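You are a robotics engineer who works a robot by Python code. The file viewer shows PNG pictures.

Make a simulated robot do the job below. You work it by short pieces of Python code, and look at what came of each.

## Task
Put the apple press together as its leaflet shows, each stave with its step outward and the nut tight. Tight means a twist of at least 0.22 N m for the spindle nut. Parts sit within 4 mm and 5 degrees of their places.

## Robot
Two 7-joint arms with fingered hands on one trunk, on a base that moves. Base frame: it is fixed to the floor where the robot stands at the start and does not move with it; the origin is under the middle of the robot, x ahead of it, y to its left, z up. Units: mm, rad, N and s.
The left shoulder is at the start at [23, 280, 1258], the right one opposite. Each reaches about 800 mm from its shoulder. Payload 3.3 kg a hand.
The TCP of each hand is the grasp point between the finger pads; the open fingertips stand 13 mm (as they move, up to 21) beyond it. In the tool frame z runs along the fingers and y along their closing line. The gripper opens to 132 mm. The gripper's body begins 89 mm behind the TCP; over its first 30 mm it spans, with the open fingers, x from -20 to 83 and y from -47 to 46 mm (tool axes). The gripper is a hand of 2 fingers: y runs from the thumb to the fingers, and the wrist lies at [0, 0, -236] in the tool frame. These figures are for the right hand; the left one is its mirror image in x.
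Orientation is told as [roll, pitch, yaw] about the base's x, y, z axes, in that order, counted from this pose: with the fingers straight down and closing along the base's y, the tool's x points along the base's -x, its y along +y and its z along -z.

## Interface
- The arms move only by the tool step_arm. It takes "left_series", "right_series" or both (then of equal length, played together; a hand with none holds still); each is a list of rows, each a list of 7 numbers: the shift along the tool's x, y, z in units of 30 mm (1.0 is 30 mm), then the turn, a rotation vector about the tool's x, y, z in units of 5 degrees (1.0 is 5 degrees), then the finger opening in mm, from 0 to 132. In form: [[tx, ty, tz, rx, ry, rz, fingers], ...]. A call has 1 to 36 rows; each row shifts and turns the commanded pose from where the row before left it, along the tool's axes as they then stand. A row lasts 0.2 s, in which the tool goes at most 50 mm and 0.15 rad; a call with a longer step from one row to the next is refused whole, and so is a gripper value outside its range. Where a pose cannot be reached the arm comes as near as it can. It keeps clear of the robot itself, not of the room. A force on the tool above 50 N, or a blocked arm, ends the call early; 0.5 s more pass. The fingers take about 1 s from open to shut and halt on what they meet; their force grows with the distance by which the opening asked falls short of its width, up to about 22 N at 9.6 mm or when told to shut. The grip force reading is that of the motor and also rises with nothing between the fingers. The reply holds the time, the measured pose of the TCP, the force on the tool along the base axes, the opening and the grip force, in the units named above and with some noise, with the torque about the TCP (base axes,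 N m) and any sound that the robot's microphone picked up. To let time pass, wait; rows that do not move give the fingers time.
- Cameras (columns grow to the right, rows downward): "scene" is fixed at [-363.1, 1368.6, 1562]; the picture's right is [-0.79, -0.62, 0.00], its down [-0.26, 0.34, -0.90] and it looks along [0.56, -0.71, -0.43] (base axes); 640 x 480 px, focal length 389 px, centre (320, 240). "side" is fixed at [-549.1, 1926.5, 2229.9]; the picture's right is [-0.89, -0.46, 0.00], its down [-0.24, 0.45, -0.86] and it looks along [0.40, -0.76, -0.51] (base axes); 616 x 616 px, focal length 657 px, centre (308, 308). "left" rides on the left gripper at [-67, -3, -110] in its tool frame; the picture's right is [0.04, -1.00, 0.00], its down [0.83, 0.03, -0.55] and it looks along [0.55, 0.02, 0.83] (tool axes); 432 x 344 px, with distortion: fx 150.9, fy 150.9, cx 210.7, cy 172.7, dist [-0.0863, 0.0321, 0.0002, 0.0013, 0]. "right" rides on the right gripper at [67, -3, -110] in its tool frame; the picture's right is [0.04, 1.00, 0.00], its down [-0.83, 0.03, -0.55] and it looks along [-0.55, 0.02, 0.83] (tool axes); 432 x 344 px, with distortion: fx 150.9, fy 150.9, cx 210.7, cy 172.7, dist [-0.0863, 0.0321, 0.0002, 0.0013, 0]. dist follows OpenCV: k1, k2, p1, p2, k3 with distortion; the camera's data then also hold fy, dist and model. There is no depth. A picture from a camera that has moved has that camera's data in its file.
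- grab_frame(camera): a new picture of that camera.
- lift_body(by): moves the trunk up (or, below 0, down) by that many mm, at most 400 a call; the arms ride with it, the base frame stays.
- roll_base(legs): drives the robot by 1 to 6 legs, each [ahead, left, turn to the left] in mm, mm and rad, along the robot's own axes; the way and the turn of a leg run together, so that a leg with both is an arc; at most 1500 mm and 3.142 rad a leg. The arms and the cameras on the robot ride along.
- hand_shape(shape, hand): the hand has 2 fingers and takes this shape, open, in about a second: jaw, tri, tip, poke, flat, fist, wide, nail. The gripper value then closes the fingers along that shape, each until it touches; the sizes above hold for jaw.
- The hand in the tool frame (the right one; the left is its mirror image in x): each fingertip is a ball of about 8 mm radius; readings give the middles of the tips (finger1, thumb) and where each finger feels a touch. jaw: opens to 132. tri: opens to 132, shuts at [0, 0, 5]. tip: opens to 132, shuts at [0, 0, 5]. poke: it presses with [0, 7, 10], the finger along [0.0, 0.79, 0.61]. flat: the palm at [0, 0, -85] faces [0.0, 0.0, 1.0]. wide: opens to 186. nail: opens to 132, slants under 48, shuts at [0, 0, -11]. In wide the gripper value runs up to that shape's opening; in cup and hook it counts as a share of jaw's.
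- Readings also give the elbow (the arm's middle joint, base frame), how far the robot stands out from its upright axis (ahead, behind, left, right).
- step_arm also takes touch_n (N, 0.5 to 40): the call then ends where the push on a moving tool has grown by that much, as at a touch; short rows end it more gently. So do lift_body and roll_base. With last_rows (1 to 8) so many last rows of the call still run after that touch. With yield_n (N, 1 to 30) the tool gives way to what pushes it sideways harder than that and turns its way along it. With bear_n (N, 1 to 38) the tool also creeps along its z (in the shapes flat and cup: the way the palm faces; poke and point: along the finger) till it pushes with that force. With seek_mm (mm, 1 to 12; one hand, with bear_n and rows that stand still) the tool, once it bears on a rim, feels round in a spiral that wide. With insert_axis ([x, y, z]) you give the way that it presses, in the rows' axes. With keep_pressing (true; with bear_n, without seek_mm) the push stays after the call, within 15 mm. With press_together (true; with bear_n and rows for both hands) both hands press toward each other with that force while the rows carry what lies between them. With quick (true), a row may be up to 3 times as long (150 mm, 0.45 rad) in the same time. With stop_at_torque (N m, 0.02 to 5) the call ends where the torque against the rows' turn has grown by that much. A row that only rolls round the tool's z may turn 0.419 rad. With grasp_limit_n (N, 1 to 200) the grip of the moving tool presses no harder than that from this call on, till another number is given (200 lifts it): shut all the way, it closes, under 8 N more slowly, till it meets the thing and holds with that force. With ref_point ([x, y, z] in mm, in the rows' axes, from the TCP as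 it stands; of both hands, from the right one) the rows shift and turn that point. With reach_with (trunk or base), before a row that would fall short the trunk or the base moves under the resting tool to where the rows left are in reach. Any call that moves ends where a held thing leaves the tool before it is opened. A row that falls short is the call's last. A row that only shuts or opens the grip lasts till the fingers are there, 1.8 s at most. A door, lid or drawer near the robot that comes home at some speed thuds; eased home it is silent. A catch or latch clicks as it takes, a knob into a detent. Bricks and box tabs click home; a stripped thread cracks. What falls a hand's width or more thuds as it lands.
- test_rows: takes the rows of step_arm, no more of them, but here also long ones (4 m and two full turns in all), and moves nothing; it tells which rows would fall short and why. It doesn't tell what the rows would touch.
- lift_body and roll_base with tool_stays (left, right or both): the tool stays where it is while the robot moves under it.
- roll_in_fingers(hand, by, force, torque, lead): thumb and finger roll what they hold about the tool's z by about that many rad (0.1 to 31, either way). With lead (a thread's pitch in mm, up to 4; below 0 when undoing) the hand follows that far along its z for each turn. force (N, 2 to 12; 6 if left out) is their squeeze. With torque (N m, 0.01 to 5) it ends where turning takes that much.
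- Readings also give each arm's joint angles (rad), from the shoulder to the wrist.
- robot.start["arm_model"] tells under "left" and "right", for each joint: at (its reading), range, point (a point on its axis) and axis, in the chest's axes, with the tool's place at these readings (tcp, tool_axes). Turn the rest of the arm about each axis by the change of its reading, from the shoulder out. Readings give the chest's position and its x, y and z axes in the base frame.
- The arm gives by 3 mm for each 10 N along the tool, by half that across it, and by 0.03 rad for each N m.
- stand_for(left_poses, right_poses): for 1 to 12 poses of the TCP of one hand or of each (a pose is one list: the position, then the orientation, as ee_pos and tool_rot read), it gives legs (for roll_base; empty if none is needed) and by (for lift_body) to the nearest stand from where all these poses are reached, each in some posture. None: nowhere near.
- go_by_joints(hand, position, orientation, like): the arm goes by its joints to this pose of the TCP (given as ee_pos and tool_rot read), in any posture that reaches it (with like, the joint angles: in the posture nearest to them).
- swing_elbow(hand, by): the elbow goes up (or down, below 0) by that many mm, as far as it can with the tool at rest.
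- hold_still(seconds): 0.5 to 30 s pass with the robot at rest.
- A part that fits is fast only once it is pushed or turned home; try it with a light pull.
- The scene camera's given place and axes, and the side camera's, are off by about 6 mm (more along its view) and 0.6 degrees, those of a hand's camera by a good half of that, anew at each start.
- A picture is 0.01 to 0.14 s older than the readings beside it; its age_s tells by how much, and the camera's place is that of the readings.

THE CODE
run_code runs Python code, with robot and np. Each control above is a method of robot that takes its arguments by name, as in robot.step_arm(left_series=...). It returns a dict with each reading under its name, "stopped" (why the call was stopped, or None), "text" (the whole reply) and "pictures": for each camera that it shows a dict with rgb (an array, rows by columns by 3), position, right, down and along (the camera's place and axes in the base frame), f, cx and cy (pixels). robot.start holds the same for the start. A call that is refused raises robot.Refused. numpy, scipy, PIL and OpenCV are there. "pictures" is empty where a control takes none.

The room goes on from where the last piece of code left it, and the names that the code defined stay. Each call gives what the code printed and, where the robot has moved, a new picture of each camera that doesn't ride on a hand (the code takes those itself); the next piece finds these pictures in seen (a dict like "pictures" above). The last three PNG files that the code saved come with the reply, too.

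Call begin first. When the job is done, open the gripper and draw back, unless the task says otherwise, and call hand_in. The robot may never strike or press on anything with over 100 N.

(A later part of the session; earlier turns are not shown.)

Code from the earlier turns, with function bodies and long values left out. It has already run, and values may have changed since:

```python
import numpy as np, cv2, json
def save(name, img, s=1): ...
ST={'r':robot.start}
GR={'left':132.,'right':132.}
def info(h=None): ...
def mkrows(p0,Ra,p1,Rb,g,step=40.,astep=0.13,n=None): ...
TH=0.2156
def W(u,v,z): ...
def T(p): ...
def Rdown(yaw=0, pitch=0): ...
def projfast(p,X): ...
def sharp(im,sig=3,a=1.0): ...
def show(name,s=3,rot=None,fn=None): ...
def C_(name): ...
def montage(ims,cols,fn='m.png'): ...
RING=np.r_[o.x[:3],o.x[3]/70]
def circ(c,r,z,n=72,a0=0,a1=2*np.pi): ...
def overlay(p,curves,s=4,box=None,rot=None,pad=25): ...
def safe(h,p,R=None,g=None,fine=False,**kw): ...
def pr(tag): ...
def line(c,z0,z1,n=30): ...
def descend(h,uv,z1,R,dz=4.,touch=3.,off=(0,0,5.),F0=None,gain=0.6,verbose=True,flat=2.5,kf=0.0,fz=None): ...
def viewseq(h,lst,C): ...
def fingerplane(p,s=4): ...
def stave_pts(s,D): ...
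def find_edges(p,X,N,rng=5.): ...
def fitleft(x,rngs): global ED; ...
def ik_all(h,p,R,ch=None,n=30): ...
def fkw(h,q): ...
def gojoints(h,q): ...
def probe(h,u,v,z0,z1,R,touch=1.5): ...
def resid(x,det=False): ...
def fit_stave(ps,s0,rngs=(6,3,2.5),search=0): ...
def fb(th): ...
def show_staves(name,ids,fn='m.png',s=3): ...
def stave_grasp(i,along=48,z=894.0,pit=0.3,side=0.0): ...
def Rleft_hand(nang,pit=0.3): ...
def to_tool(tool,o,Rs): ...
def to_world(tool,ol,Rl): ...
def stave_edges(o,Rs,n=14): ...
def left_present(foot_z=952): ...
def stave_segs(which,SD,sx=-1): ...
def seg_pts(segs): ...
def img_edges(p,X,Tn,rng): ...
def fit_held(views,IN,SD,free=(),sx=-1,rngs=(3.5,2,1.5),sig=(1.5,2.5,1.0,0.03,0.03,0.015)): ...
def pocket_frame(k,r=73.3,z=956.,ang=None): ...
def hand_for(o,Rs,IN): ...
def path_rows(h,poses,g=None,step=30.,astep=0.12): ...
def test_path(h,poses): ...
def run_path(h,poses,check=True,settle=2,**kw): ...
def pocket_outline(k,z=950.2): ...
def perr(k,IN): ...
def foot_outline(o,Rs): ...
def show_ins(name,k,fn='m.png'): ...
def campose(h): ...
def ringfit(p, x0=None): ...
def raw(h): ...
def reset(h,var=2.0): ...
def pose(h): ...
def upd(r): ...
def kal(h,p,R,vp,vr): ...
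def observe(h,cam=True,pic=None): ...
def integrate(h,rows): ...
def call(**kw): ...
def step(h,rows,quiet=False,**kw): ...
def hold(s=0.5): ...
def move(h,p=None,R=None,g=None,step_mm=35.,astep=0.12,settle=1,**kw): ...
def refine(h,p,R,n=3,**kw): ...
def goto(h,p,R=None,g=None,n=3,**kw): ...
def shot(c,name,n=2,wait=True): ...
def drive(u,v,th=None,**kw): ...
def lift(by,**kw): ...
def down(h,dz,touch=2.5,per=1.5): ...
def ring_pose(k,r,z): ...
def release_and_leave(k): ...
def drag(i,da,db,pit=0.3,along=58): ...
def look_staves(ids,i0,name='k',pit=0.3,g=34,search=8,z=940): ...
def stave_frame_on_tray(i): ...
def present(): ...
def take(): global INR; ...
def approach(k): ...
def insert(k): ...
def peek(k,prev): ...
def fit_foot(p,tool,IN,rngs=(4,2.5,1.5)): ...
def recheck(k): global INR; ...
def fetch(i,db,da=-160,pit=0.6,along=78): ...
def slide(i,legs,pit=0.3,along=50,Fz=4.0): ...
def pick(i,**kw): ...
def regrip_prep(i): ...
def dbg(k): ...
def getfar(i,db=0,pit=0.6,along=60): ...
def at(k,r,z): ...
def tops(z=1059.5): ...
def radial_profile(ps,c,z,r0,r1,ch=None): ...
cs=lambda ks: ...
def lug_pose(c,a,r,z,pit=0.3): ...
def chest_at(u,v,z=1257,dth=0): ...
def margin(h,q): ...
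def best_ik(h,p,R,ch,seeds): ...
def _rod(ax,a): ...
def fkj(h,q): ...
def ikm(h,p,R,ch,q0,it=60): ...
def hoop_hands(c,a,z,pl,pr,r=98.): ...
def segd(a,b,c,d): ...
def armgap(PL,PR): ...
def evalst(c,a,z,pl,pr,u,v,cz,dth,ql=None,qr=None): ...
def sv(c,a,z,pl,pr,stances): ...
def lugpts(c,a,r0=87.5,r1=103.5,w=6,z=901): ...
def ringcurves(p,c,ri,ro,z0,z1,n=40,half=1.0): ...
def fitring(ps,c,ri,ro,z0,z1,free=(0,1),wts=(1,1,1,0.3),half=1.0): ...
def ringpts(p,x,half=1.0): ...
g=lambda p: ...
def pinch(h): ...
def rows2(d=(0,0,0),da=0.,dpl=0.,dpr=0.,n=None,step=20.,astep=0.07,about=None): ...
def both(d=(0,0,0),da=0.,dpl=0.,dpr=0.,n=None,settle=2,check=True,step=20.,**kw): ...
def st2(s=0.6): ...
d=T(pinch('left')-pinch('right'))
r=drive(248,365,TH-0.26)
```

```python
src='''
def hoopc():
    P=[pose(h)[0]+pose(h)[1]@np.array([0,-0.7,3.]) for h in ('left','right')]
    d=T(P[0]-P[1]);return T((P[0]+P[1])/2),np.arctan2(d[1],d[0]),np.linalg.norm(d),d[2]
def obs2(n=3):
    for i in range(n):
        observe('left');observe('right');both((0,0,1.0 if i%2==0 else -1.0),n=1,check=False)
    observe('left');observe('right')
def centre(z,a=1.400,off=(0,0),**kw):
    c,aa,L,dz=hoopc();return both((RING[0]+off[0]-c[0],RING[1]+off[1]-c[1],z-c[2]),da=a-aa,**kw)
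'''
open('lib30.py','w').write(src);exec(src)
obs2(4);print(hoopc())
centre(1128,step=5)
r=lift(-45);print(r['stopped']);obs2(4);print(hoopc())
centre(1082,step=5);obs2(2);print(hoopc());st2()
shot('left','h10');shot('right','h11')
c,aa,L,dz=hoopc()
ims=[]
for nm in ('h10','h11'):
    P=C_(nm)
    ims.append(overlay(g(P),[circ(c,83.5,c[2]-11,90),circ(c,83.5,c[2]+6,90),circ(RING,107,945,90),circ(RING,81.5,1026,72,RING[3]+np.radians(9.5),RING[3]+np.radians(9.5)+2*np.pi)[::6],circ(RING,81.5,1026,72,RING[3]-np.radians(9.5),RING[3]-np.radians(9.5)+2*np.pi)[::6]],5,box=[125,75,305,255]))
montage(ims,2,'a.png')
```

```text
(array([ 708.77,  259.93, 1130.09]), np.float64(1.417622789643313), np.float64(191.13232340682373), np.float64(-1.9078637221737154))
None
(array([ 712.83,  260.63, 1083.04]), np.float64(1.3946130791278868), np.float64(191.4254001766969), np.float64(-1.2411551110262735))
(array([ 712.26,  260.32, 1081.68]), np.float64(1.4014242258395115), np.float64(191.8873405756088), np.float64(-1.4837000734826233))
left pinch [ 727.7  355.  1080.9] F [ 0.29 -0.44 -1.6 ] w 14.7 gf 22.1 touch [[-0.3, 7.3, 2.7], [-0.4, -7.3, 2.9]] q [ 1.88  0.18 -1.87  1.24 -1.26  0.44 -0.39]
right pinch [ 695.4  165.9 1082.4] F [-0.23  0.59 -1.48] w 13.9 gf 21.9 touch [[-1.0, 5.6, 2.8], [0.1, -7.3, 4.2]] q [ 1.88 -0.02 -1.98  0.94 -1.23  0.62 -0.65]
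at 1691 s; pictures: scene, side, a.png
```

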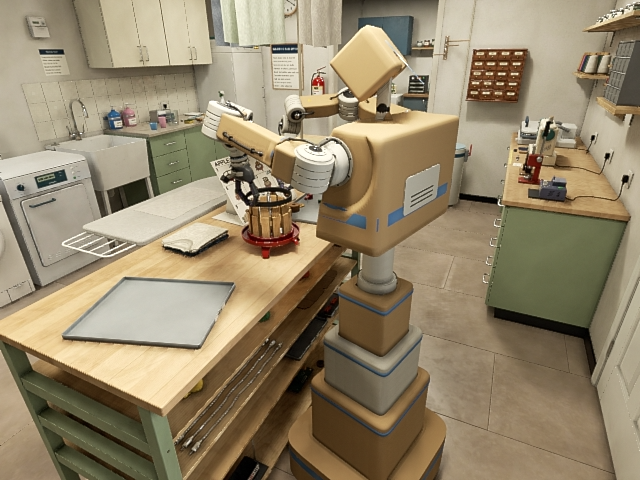

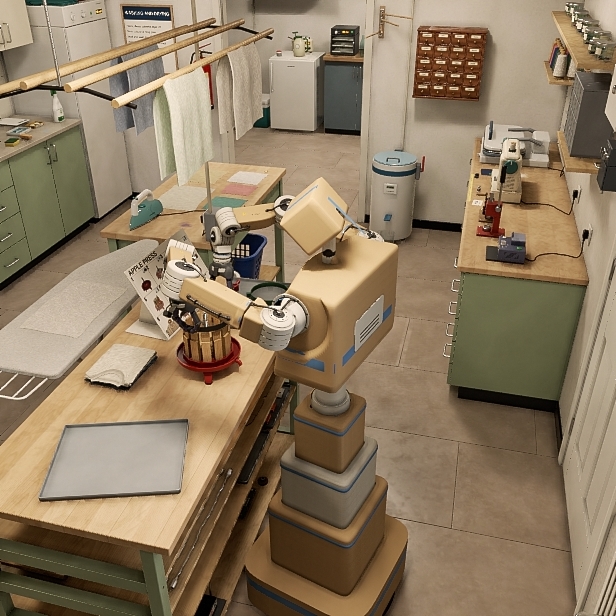

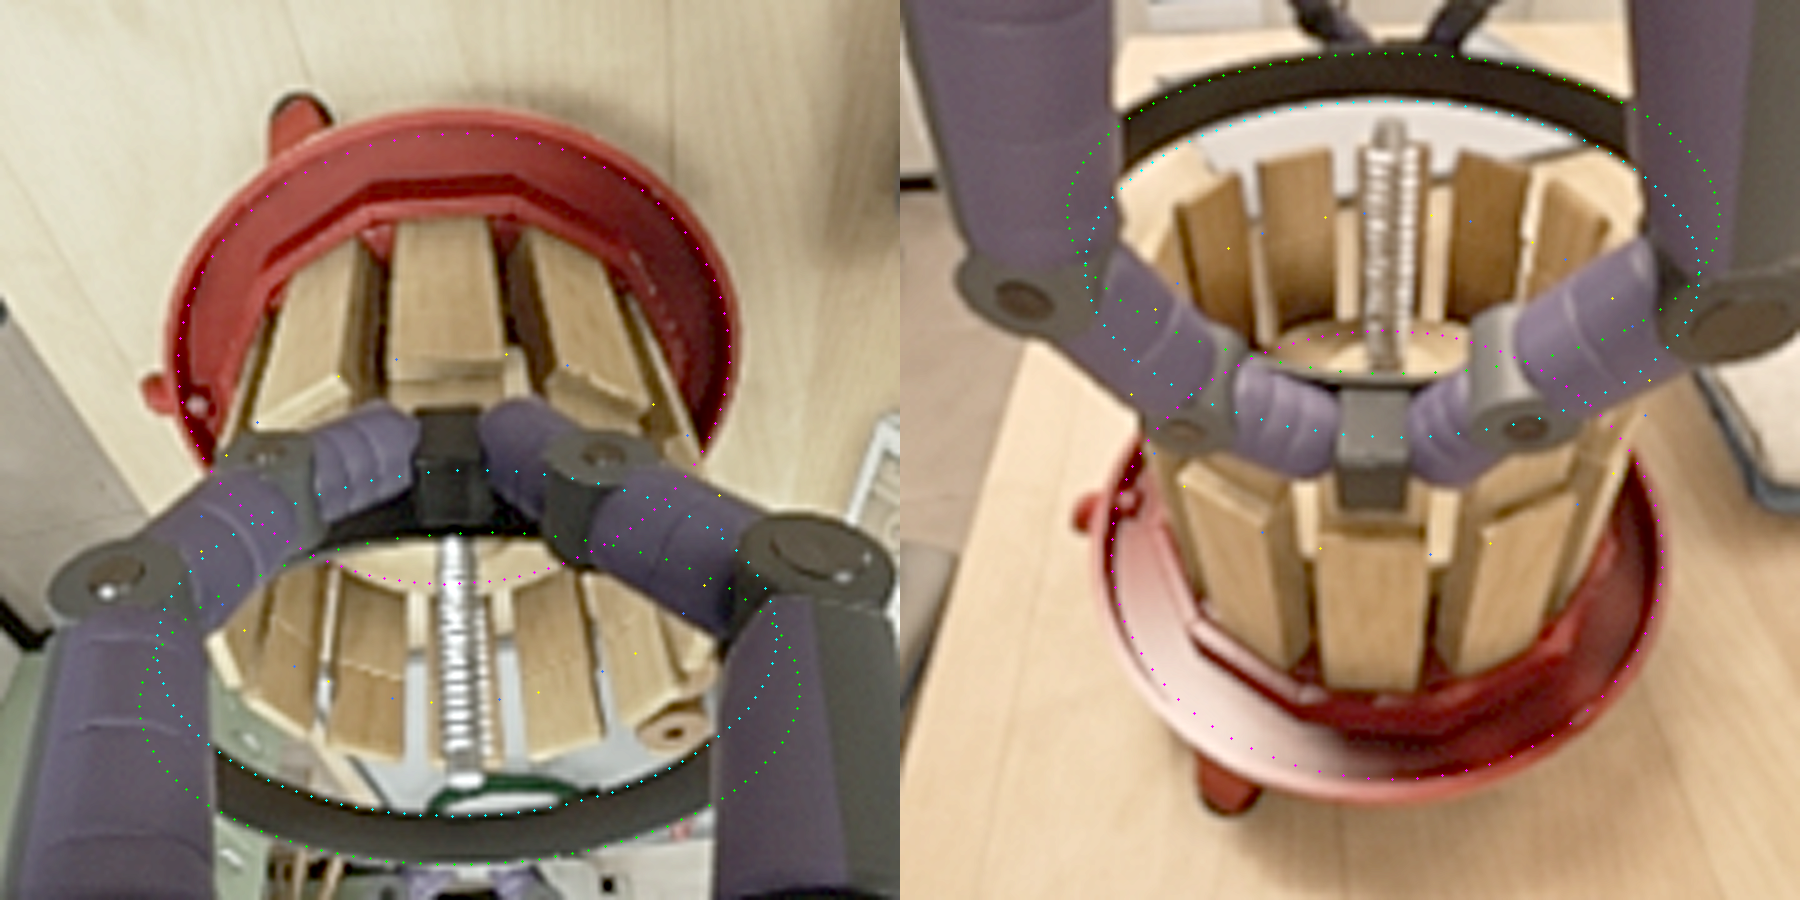

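```python
r=both((0,0,-40),n=20,touch_n=2.5,settle=0);print(r['stopped']);st2();print(hoopc())
if not r['stopped']:
    obs2(2);centre(1041,step=5);print(hoopc())
    r=both((0,0,-20),n=25,touch_n=2.0,settle=0);print(r['stopped']);st2();print(hoopc())
shot('left','h10');shot('right','h11')
montage([overlay(g(C_(nm)),[],5,box=[125,75,305,255]) for nm in ('h10','h11')],2,'a.png')
```

```text
None
left pinch [ 727.7  355.  1040.9] F [ 0.04 -0.56 -1.15] w 14.3 gf 22.1 touch [[0.3, 5.7, 3.1], [-0.2, -8.3, 3.0]] q [ 1.82  0.19 -1.92  1.26 -1.18  0.39 -0.37]
right pinch [ 695.4  165.9 1042.4] F [ 0.16  0.19 -1.17] w 13.9 gf 22.4 touch [[0.4, 5.9, 3.0], [-0.2, -7.8, 4.3]] q [ 1.8  -0.   -1.98  0.96 -1.18  0.54 -0.62]
(array([ 712.26,  260.32, 1041.68]), np.float64(1.4014242180257481), np.float64(191.88716643974166), np.float64(-1.4837373059722267))
(array([ 712.44,  260.53, 1041.  ]), np.float64(1.3999999999999997), np.float64(191.37079294626912), np.float64(-1.6226838955251424))
stopped in row 22 (left hand): the force on the tool changed by as much as was asked; the commanded pose now lies on the row's line, as far along as the tool got
left pinch [ 726.1  353.6 1024.7] F [ 0.29  1.59 -1.5 ] w 14.3 gf 22.5 touch [[0.0, 6.6, 3.3], [0.3, -8.1, 2.9]] q [ 1.78  0.18 -1.93  1.25 -1.15  0.36 -0.37]
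right pinch [ 695.3  165.8 1026. ] F [-0.23 -1.75 -0.93] w 13.9 gf 22.2 touch [[0.1, 6.2, 3.1], [-0.3, -7.6, 3.7]] q [ 1.76  0.   -1.98  0.96 -1.15  0.51 -0.62]
(array([ 711.38,  259.6 , 1025.35]), np.float64(1.4085216855281895), np.float64(190.29961250184968), np.float64(-1.2167254253688498))
at 1705 s; pictures: scene, side, a.png
```

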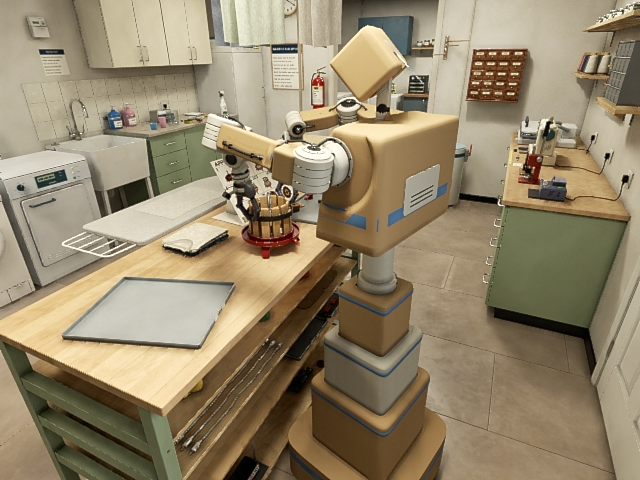

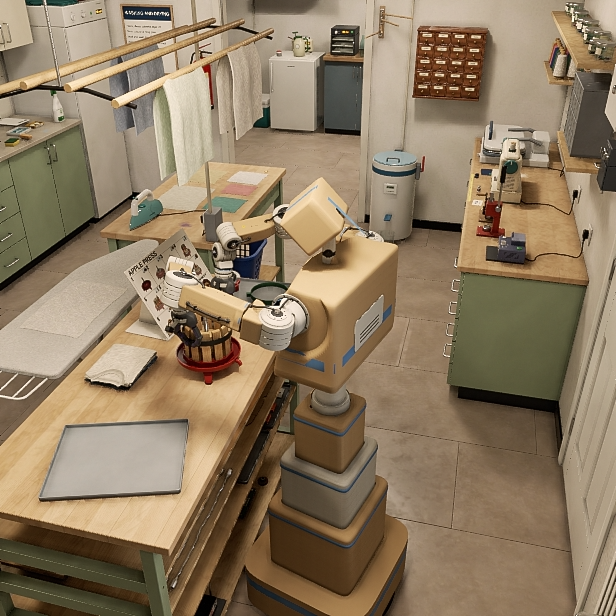

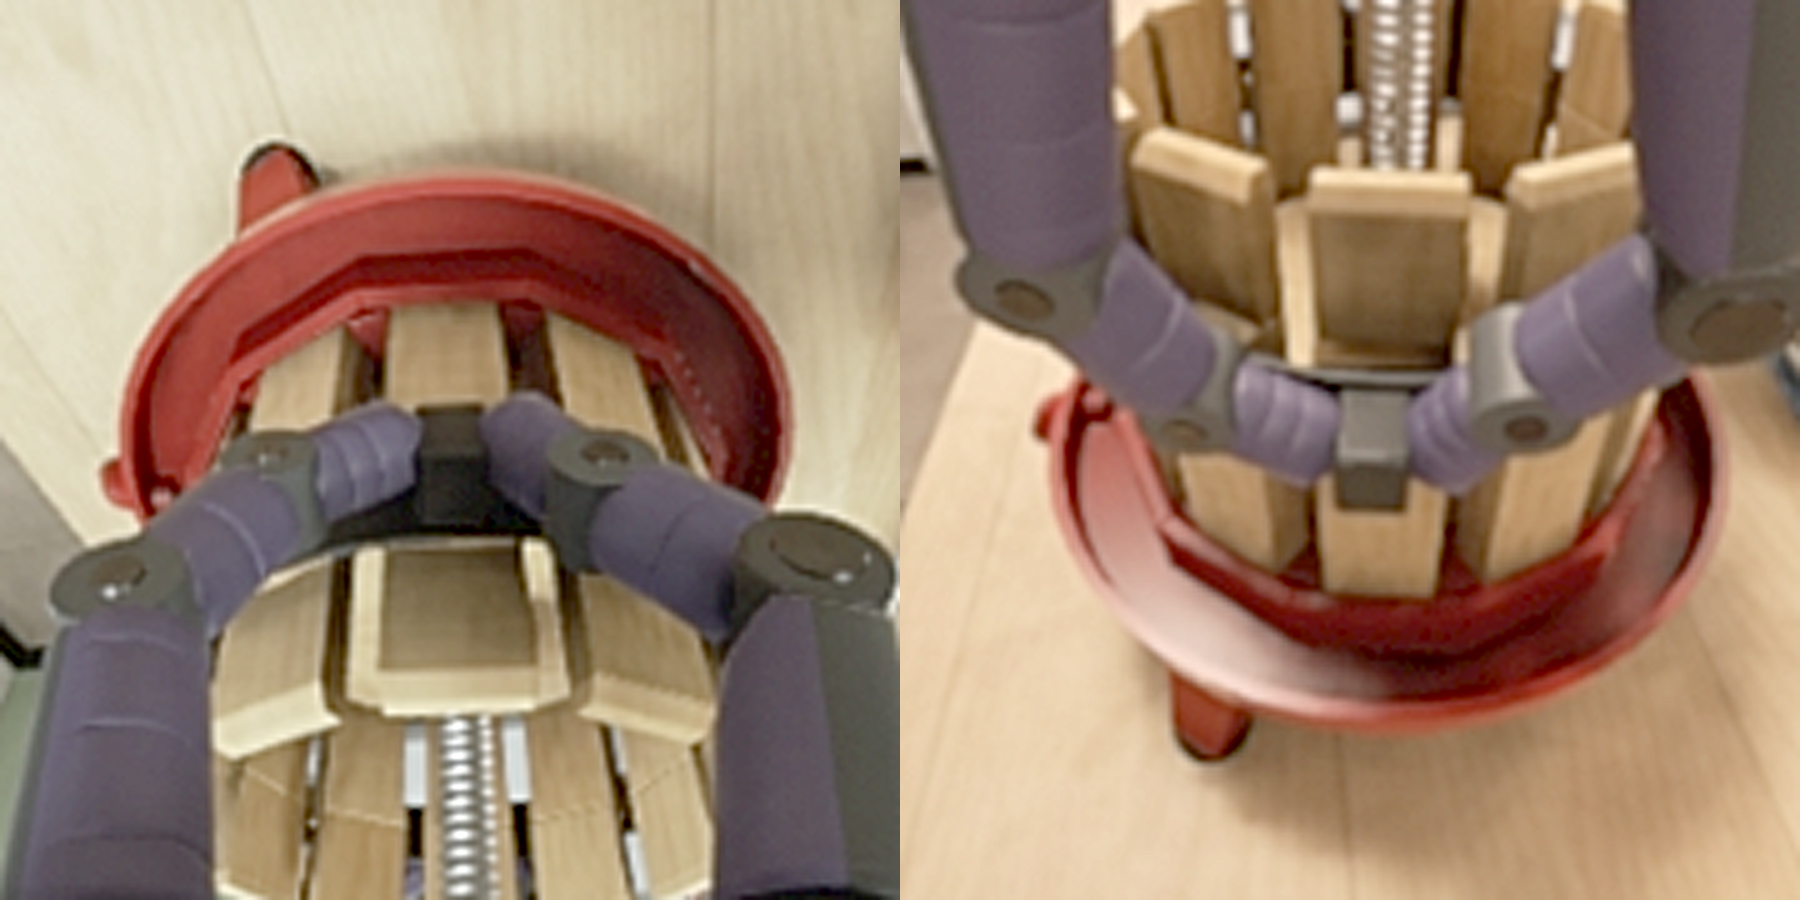

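```python
def zoom(cam,name,X,half=45,s=8):
    p=shot(cam,name,n=3,wait=False);uv=projfast(p,np.array([X]))[0].round().astype(int)
    im=p['rgb'][max(0,uv[1]-half):uv[1]+half,max(0,uv[0]-half):uv[0]+half]
    return sharp(cv2.resize(np.ascontiguousarray(im),None,fx=s,fy=s,interpolation=cv2.INTER_CUBIC),s,0.7)
z1=zoom('scene','z',W(712,260,1000))
r=both((0,0,-25),n=20,touch_n=4,settle=0);print(r['stopped']);fl,fr=st2();print(hoopc(),fl+fr)
if not r['stopped']:
    r=both((0,0,-25),n=20,touch_n=4,settle=0);print(r['stopped']);fl,fr=st2();print(hoopc(),fl+fr)
z2=zoom('scene','z',W(712,260,1000))
montage([z1,z2],2,'b.png')
shot('left','h10');shot('right','h11')
montage([overlay(g(C_(nm)),[],4,box=[105,55,325,275]) for nm in ('h10','h11')],2,'a.png')
```

```text
None
left pinch [727.5 354.2 999.3] F [-0.49 -2.43 -1.36] w 14.2 gf 21.8 touch [[0.5, 6.8, 3.7], [0.2, -8.6, 3.2]] q [ 1.73  0.18 -1.94  1.24 -1.12  0.33 -0.38]
right pinch [ 694.9  166.  1000. ] F [ 0.46  2.66 -0.98] w 13.9 gf 22.1 touch [[0.6, 6.2, 3.9], [-0.4, -7.7, 4.3]] q [ 1.71 -0.01 -2.    0.93 -1.11  0.49 -0.64]
(array([711.91, 259.99, 999.66]), np.float64(1.3993429995556146), np.float64(191.05988646308924), np.float64(-0.6790852306601209)) [-0.03  0.23 -2.34]
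None
left pinch [727.5 354.2 974.3] F [-0.12 -0.92 -0.31] w 14.3 gf 21.6 touch [[0.8, 5.8, 2.8], [-0.3, -7.7, 2.3]] q [ 1.68  0.17 -1.96  1.22 -1.08  0.3  -0.39]
right pinch [694.9 166.  975. ] F [ 0.32  4.08 -0.89] w 13.8 gf 22.1 touch [[0.5, 5.6, 1.8], [-0.1, -7.7, 4.1]] q [ 1.65 -0.02 -2.03  0.9  -1.08  0.47 -0.65]
(array([711.91, 259.99, 974.66]), np.float64(1.3993429995556146), np.float64(191.05988646308924), np.float64(-0.6790852306601209)) [ 0.2   3.16 -1.2 ]
at 1717 s; pictures: scene, side, b.png, a.png
```

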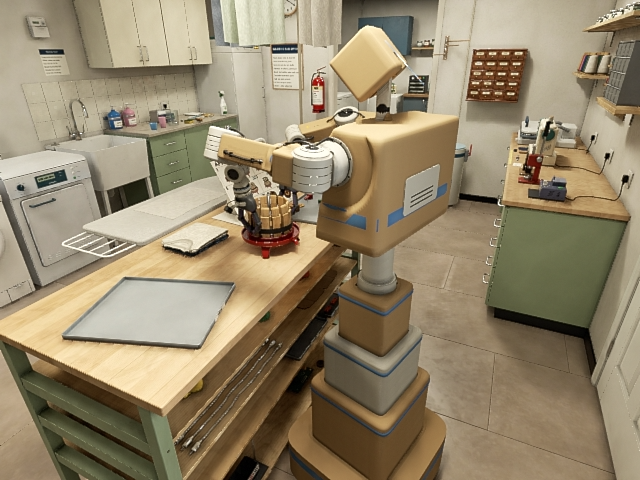

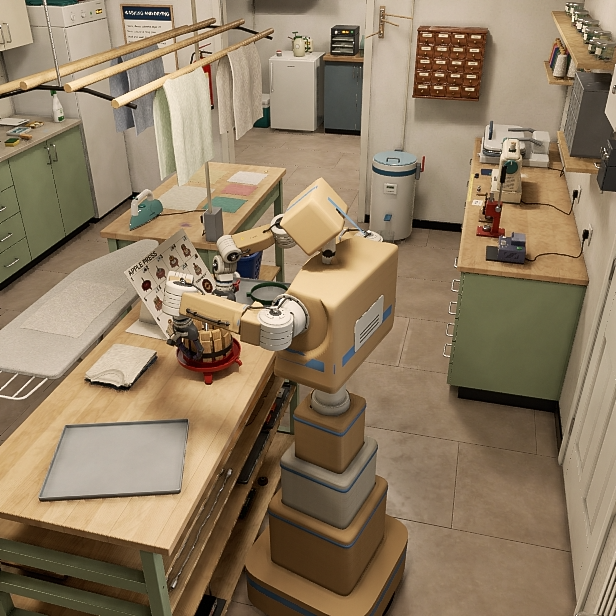

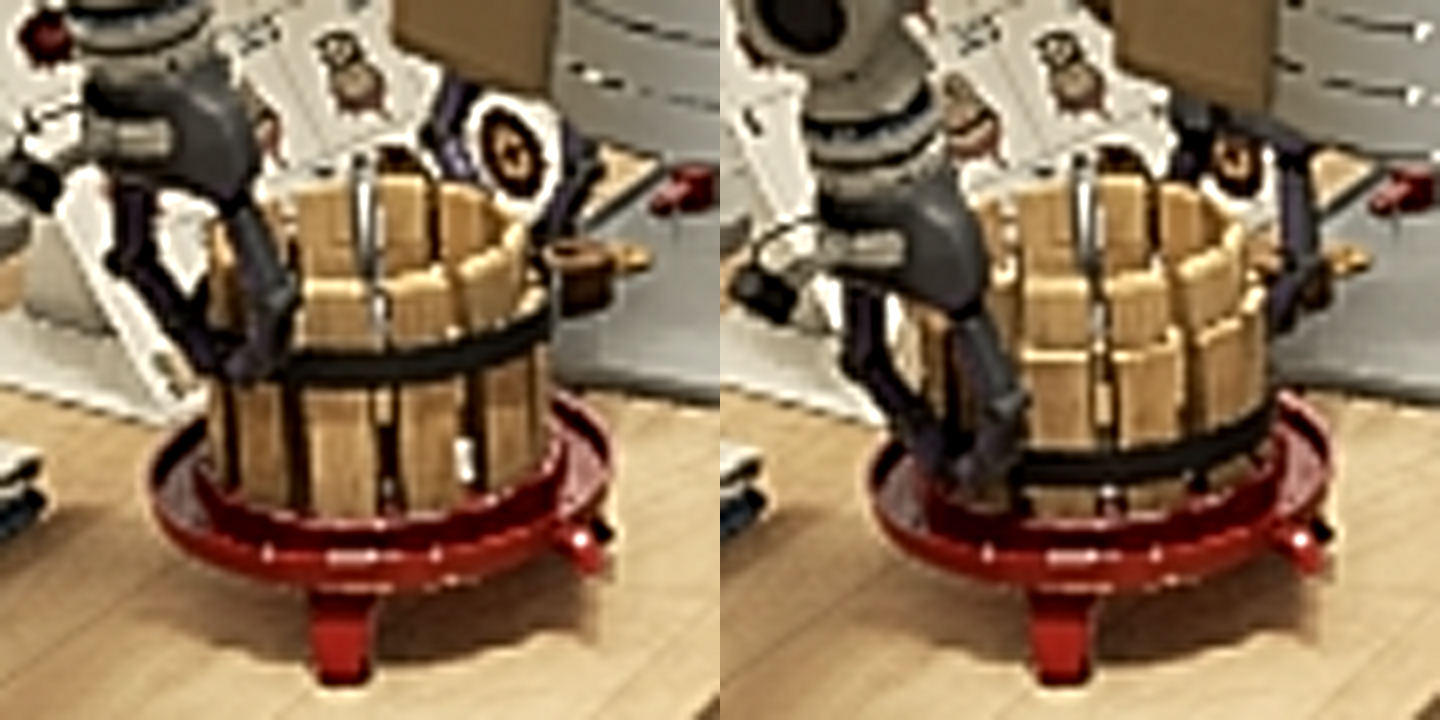

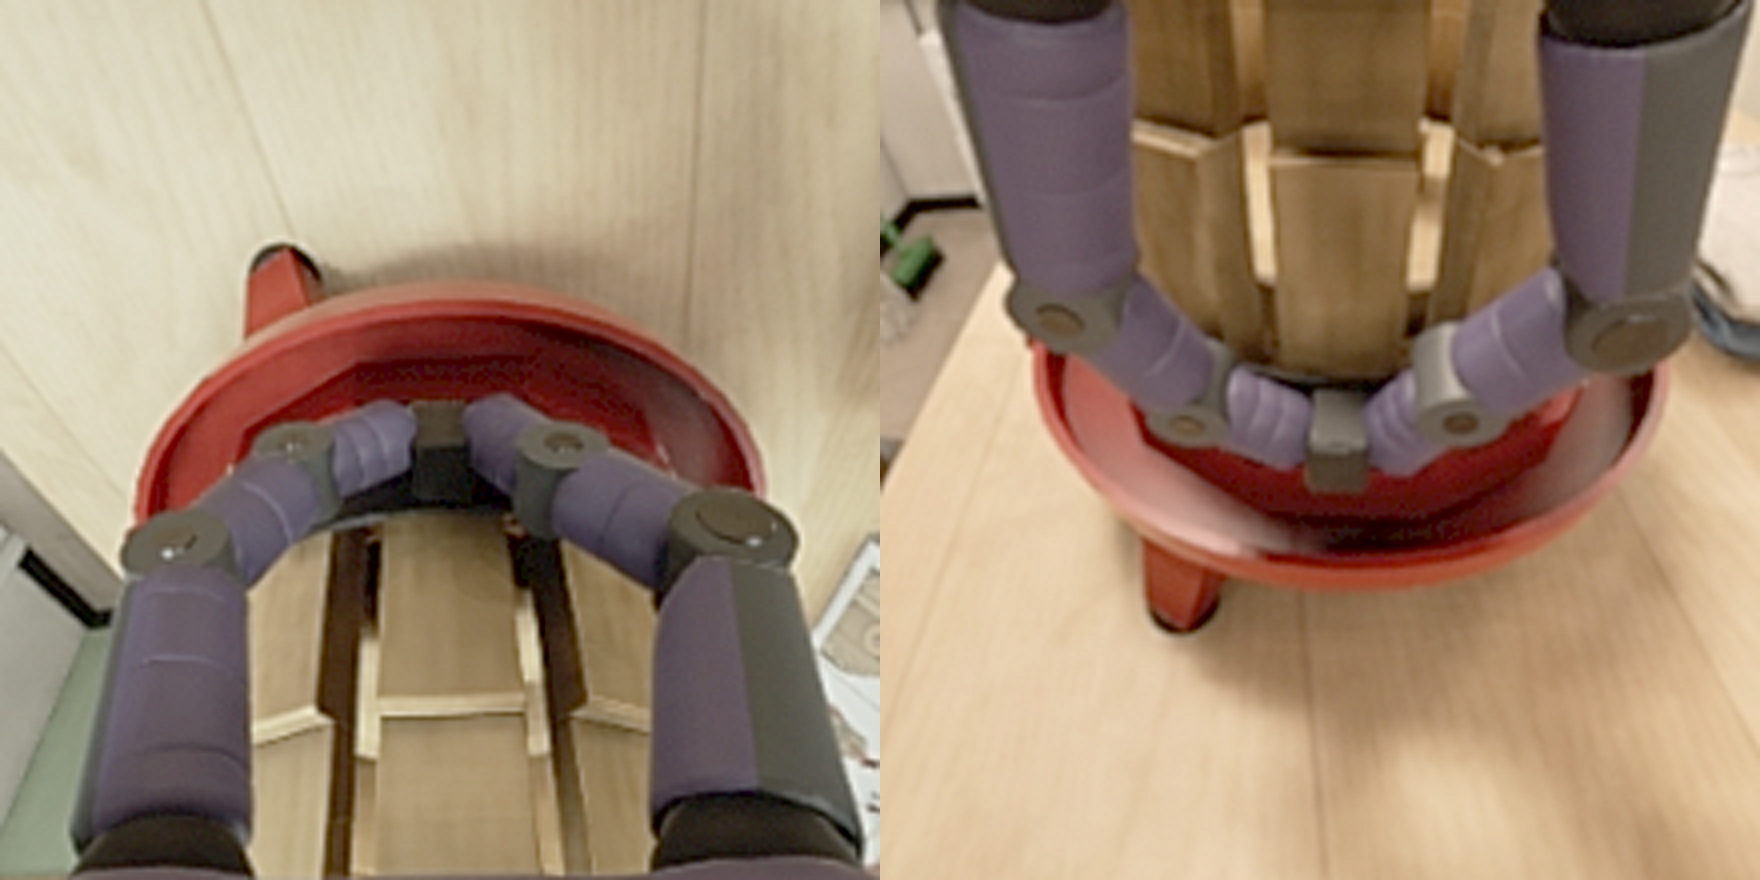

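```python
both((0.1,0.7,0),n=1);fl,fr=st2();print(fl+fr)
r=both((0,0,-10),n=10,touch_n=4,settle=0);print(r['stopped']);fl,fr=st2();print(hoopc(),fl+fr)
if not r['stopped']:
    r=both((0,0,-8),n=16,touch_n=3,settle=0);print(r['stopped']);fl,fr=st2();print(hoopc(),fl+fr)
z2=zoom('scene','z',W(712,260,1000))
save('b.png',z2)
```

```text
left pinch [727.4 355.2 974.9] F [ 0.69 -0.45 -0.14] w 14.3 gf 22.4 touch [[0.4, 5.5, 3.0], [0.0, -7.9, 2.9]] q [ 1.68  0.17 -1.96  1.22 -1.08  0.29 -0.39]
right pinch [695.9 166.2 975.7] F [ 0.61  3.22 -1.25] w 13.8 gf 22.2 touch [[-0.1, 5.2, 3.4], [-0.4, -7.9, 4.1]] q [ 1.65 -0.02 -2.02  0.91 -1.08  0.46 -0.65]
[ 1.3   2.78 -1.39]
None
left pinch [727.4 355.2 964.9] F [ 0.44 -0.18  0.53] w 14.6 gf 22.1 touch [[-0.3, 6.2, 3.4], [-0.3, -7.6, 3.1]] q [ 1.66  0.17 -1.97  1.2  -1.07  0.29 -0.4 ]
right pinch [695.9 166.2 965.7] F [ 1.35  4.89 -0.81] w 13.8 gf 21.8 touch [[0.1, 5.9, 3.7], [0.0, -8.6, 3.7]] q [ 1.63 -0.02 -2.03  0.9  -1.06  0.45 -0.65]
(array([712.38, 260.59, 965.29]), np.float64(1.4055442005867194), np.float64(191.54075228487017), np.float64(-0.8320577788175569)) [ 1.79  4.71 -0.28]
stopped in row 9 (right hand): the force on the tool changed by as much as was asked; the commanded pose now lies on the row's line, as far along as the tool got
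left pinch [727.9 354.9 962.1] F [-0.85 -0.2  -0.64] w 14.5 gf 21.6 touch [[0.0, 7.1, 2.7], [0.9, -6.8, 3.3]] q [ 1.65  0.16 -1.98  1.19 -1.06  0.29 -0.41]
right pinch [695.1 165.7 964. ] F [ 0.41  4.1  -1.09] w 13.7 gf 22.0 touch [[0.4, 6.0, 3.6], [0.0, -8.3, 2.8]] q [ 1.63 -0.02 -2.03  0.88 -1.06  0.46 -0.65]
(array([712.18, 260.19, 963.05]), np.float64(1.3992158279536766), np.float64(191.9159438409793), np.float64(-1.8169124064430662)) [-0.45  3.9  -1.73]
at 1724 s; pictures: scene, side, b.png
```

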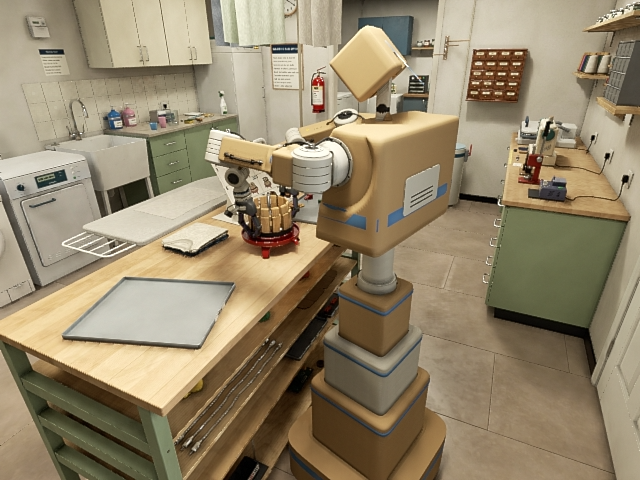

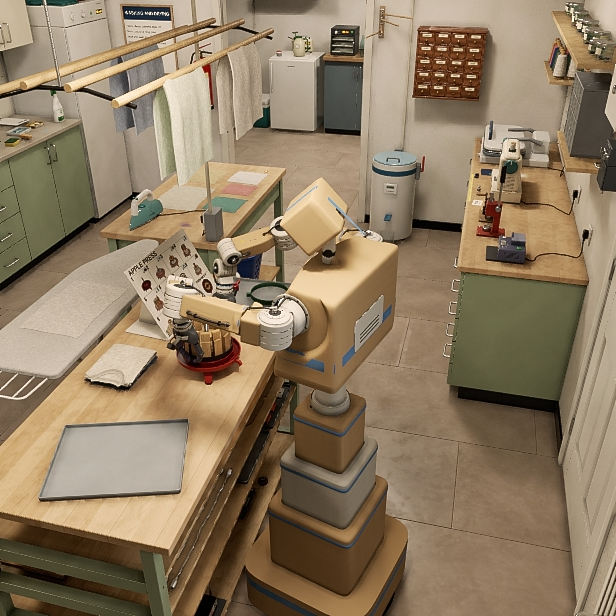

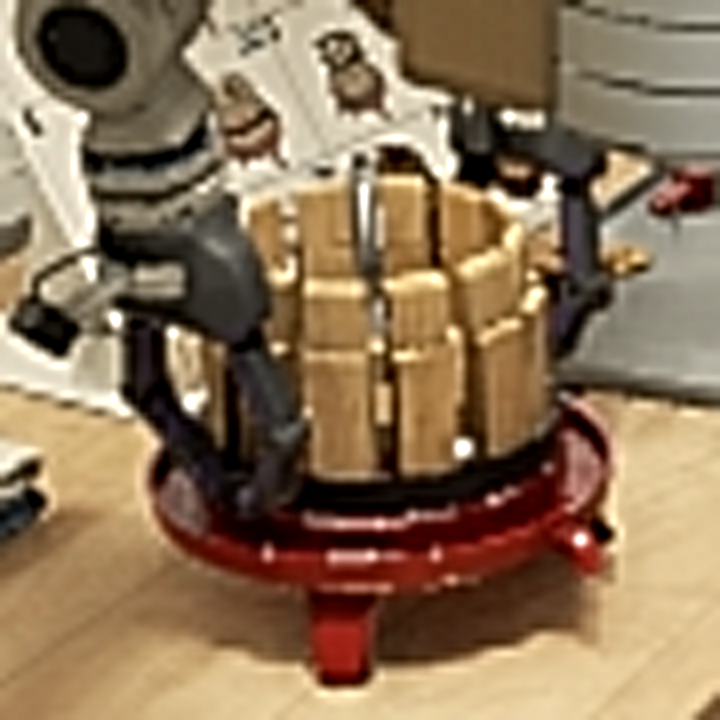

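```python
both((0.15,1.0,0),n=1);fl,fr=st2();print(fl+fr)
for i in range(4):
    r=both((0,0,-0.9),n=1);fl,fr=st2();print(hoopc()[0],fl+fr)
    if fl[2]>1.5 and fr[2]>1.5: break
    if fl[2]+fr[2]>7: break
```

```text
left pinch [728.  355.9 962.1] F [ 0.16 -2.46 -1.05] w 14.5 gf 21.8 touch [[0.7, 5.8, 2.8], [0.5, -8.4, 2.8]] q [ 1.65  0.17 -1.97  1.2  -1.06  0.28 -0.4 ]
right pinch [695.3 166.7 964. ] F [0.11 3.77 1.1 ] w 13.7 gf 21.7 touch [[-0.8, 5.8, 5.3], [0.0, -7.6, 2.8]] q [ 1.63 -0.03 -2.03  0.88 -1.06  0.46 -0.65]
[0.27 1.31 0.05]
left pinch [728.  355.9 961.2] F [-0.49 -2.3  -0.67] w 14.5 gf 22.9 touch [[0.4, 5.3, 2.8], [0.1, -7.8, 3.3]] q [ 1.65  0.17 -1.97  1.19 -1.06  0.28 -0.41]
right pinch [695.3 166.7 963.1] F [0.17 3.45 1.22] w 13.7 gf 22.4 touch [[-0.1, 5.7, 4.1], [0.2, -8.3, 2.9]] q [ 1.63 -0.03 -2.04  0.88 -1.06  0.46 -0.65]
[712.33 261.19 962.15] [-0.32  1.16  0.55]
left pinch [728.  355.9 960.3] F [-0.87 -2.06  0.74] w 14.5 gf 21.6 touch [[0.1, 6.7, 3.4], [0.6, -7.2, 3.1]] q [ 1.65  0.16 -1.98  1.18 -1.06  0.28 -0.41]
right pinch [695.3 166.7 962.2] F [0.37 3.44 3.24] w 13.6 gf 21.8 touch [[0.5, 6.0, 4.1], [-0.4, -8.3, 3.1]] q [ 1.62 -0.03 -2.04  0.87 -1.06  0.46 -0.66]
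[712.33 261.19 961.25] [-0.5   1.38  3.98]
left pinch [728.  355.9 959.4] F [ 0.65 -2.48  3.15] w 14.5 gf 22.0 touch [[-0.4, 6.2, 2.9], [0.7, -8.0, 3.5]] q [ 1.65  0.17 -1.97  1.19 -1.06  0.28 -0.41]
right pinch [695.3 166.7 961.3] F [0.2  3.33 3.28] w 13.6 gf 21.9 touch [[0.2, 6.0, 3.6], [-0.4, -7.3, 3.1]] q [ 1.62 -0.03 -2.04  0.87 -1.06  0.46 -0.66]
[712.33 261.19 960.35] [0.84 0.85 6.43]
at 1729 s; pictures: scene, side
```

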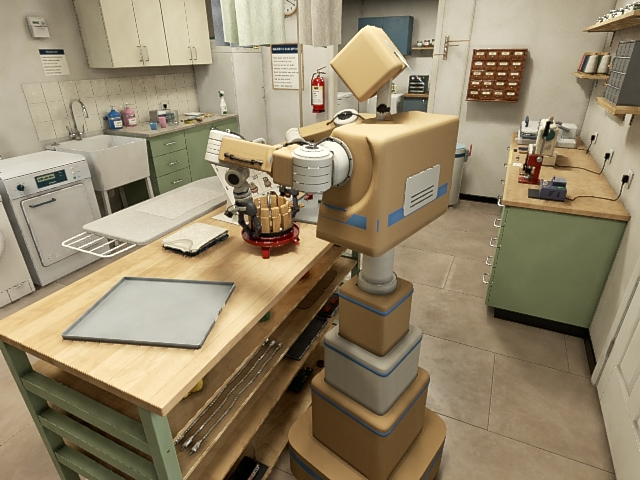

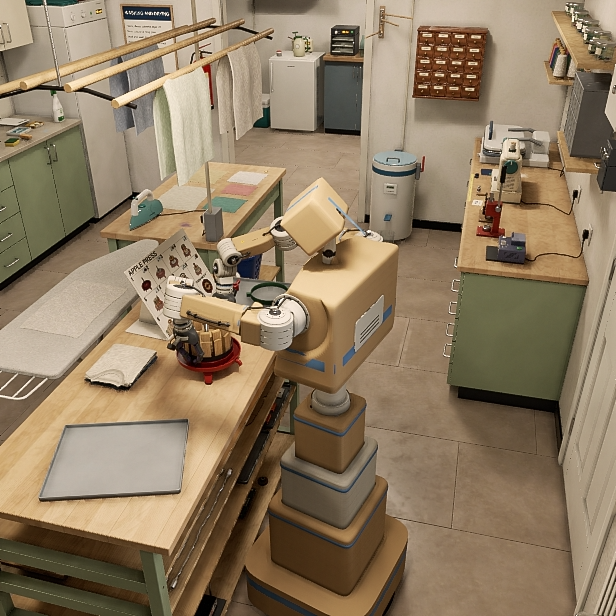

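```python
both((0,0,1.0),n=1)
r=call(left_series=[[0,0,0,0,0,0,g_] for g_ in (6,10,14,18,22,26,26)],right_series=[[0,0,0,0,0,0,g_] for g_ in (6,10,14,18,22,26,26)]);st2()
d=np.array([np.cos(1.4),np.sin(1.4)])
def apart(out,up,n=4):
    rr={}
    for h,s in (('left',1),('right',-1)):
        p,R=pose(h);rr[h+'_series']=mkrows(p,R,p+W(s*out*d[0],s*out*d[1],up),R,GR[h],n=n)+[[0,0,0,0,0,0,GR[h]]]
    r=call(**rr);print(r['stopped']);return r
apart(14,8);apart(14,40);st2()
shot('left','h10');shot('right','h11')
ims=[overlay(g(C_(nm)),[circ(RING,85.5,950.2,90),circ(RING,85.5,967.5,90),lugpts(RING[:2],1.4,85.5,101.5,z=967.5)],5,box=[125,75,305,255]) for nm in ('h10','h11')]
montage(ims,2,'a.png')
save('b.png',zoom('scene','z',W(712,260,1000)))
```

```text
left pinch [728.  355.9 960.4] F [0.15 0.09 0.23] w 25.9 gf 0.1 touch None q [ 1.65  0.17 -1.97  1.19 -1.06  0.28 -0.41]
right pinch [695.3 166.7 962.3] F [-0.04  0.07 -0.01] w 25.0 gf 0.0 touch None q [ 1.63 -0.03 -2.04  0.87 -1.06  0.46 -0.65]
None
None
left pinch [ 732.8  383.5 1008.4] F [0.11 0.05 0.  ] w 26.1 gf 0.1 touch None q [ 1.75  0.27 -1.94  1.31 -1.14  0.32 -0.41]
right pinch [ 690.5  139.2 1010.3] F [ 0.22  0.12 -0.08] w 25.0 gf 0.1 touch None q [ 1.73  0.08 -1.99  1.01 -1.13  0.48 -0.66]
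at 1738 s; pictures: scene, side, a.png, b.png
```

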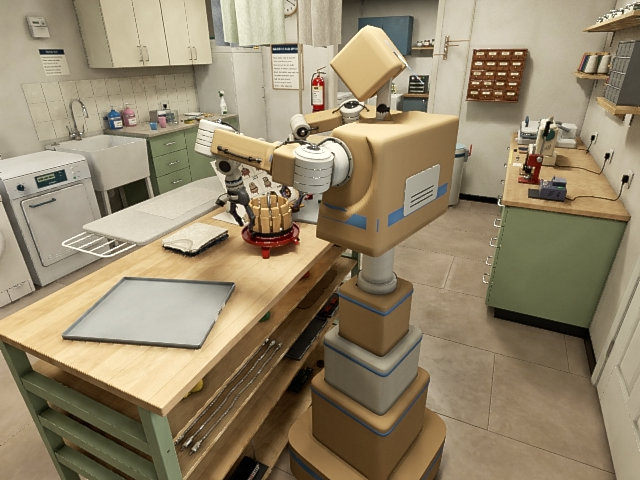

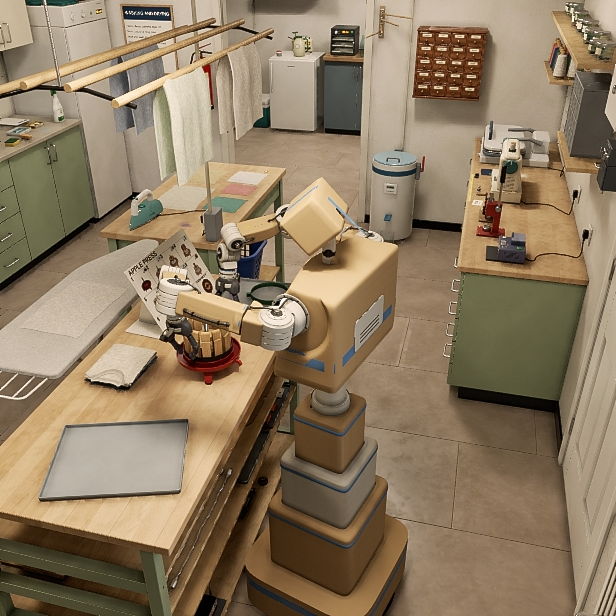

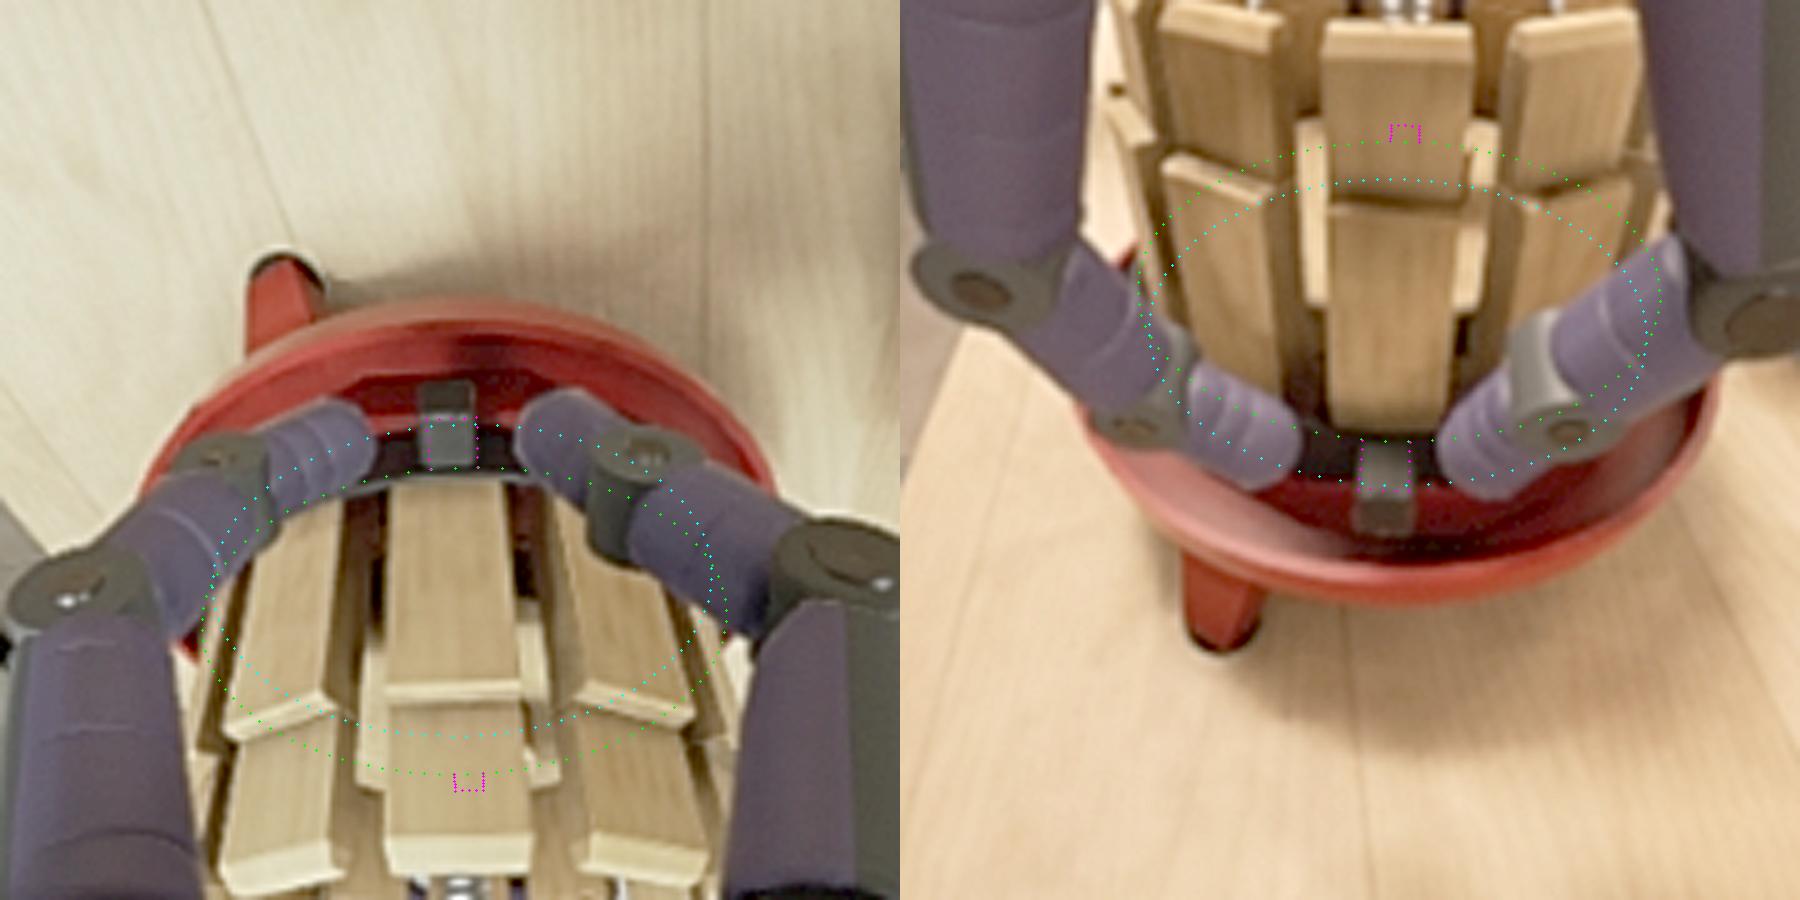

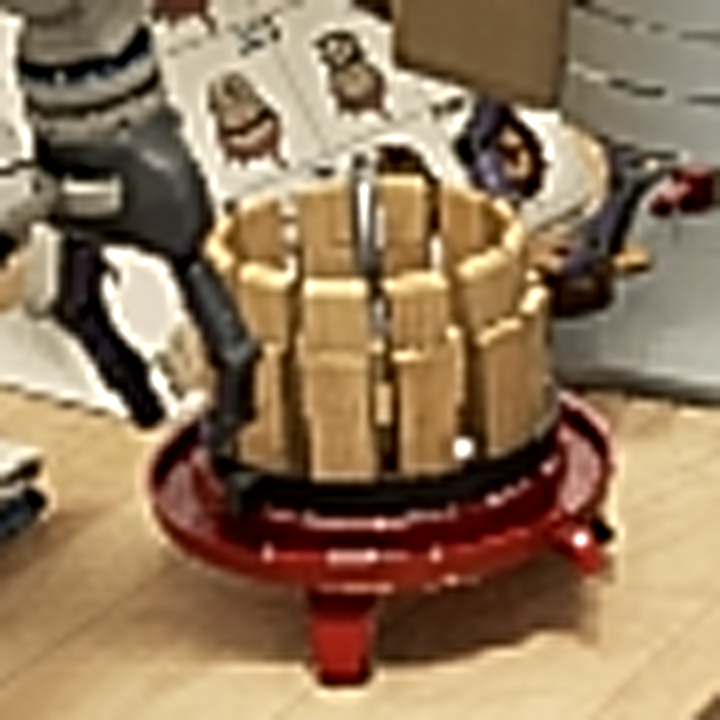

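```python
apart(0,130,n=6)
r=drive(244,-125,TH-0.26);print(r['stopped']);st2()
lift(-50);print(ST['r']['chest position'])
HG=np.array([660.5,-264.5]);aG=0.40
safe('left',W(690,-60,1085),Rdown(1.0,0.0))
run_path('right',[(W(620,-310,1060),Rdown(0.9,0.2)),lug_pose(HG,aG,90,945,0.2)])
refine('right',*lug_pose(HG,aG,90,945,0.2))
shot('right','g1');P1=C_('g1')
x=fitring([P1],HG,77.5,79.5,884.5,902.5);print(x)
save('a.png',overlay(g(P1),ringpts(P1,x)+[lugpts(x[:2],aG,79.5,95.5,z=902)],5,box=[115,70,315,260]));info()
```

```text
None
base uv [ 242.09 -133.28] -0.064 None
None
left pinch [ 727.3 -118.2 1137.5] F [ 0.28 -0.05 -0.19] w 26.1 gf 0.1 touch None q [ 2.08  0.24 -2.    1.31 -1.22  0.63 -0.38]
right pinch [ 684.2 -365.1 1138.9] F [-0.02 -0.04  0.14] w 25.1 gf 0.0 touch None q [ 2.03  0.01 -2.07  0.94 -1.26  0.79 -0.7 ]
[271.8, -77.3, 1266.3]
[ 660.71 -264.37   77.5    79.5   884.5   902.5 ]
left pos [685.5, 86.4, 1084.6] rot [-0.002, -0.006, 1.214] F [-0.1, 0.1, -0.8] M [-0.02, 0.0, -0.01] w 26.1 gf 0.1 q [2.176, 0.311, -2.009, 1.646, -1.297, 0.536, -0.585]
right pos [626.9, -170.1, 951.1] rot [-0.003, -0.198, 0.612] F [0.1, -0.5, -1.0] M [0.0, 0.01, 0.0] w 25.1 gf 0.1 q [1.735, 0.169, -1.827, 1.871, -1.206, -0.096, 1.021]
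t 1753.3 base [265.0, -78.1, -0.064] chest [273.6, -77.4, 1265.9] stopped None
at 1753 s; pictures: scene, side, a.png
```

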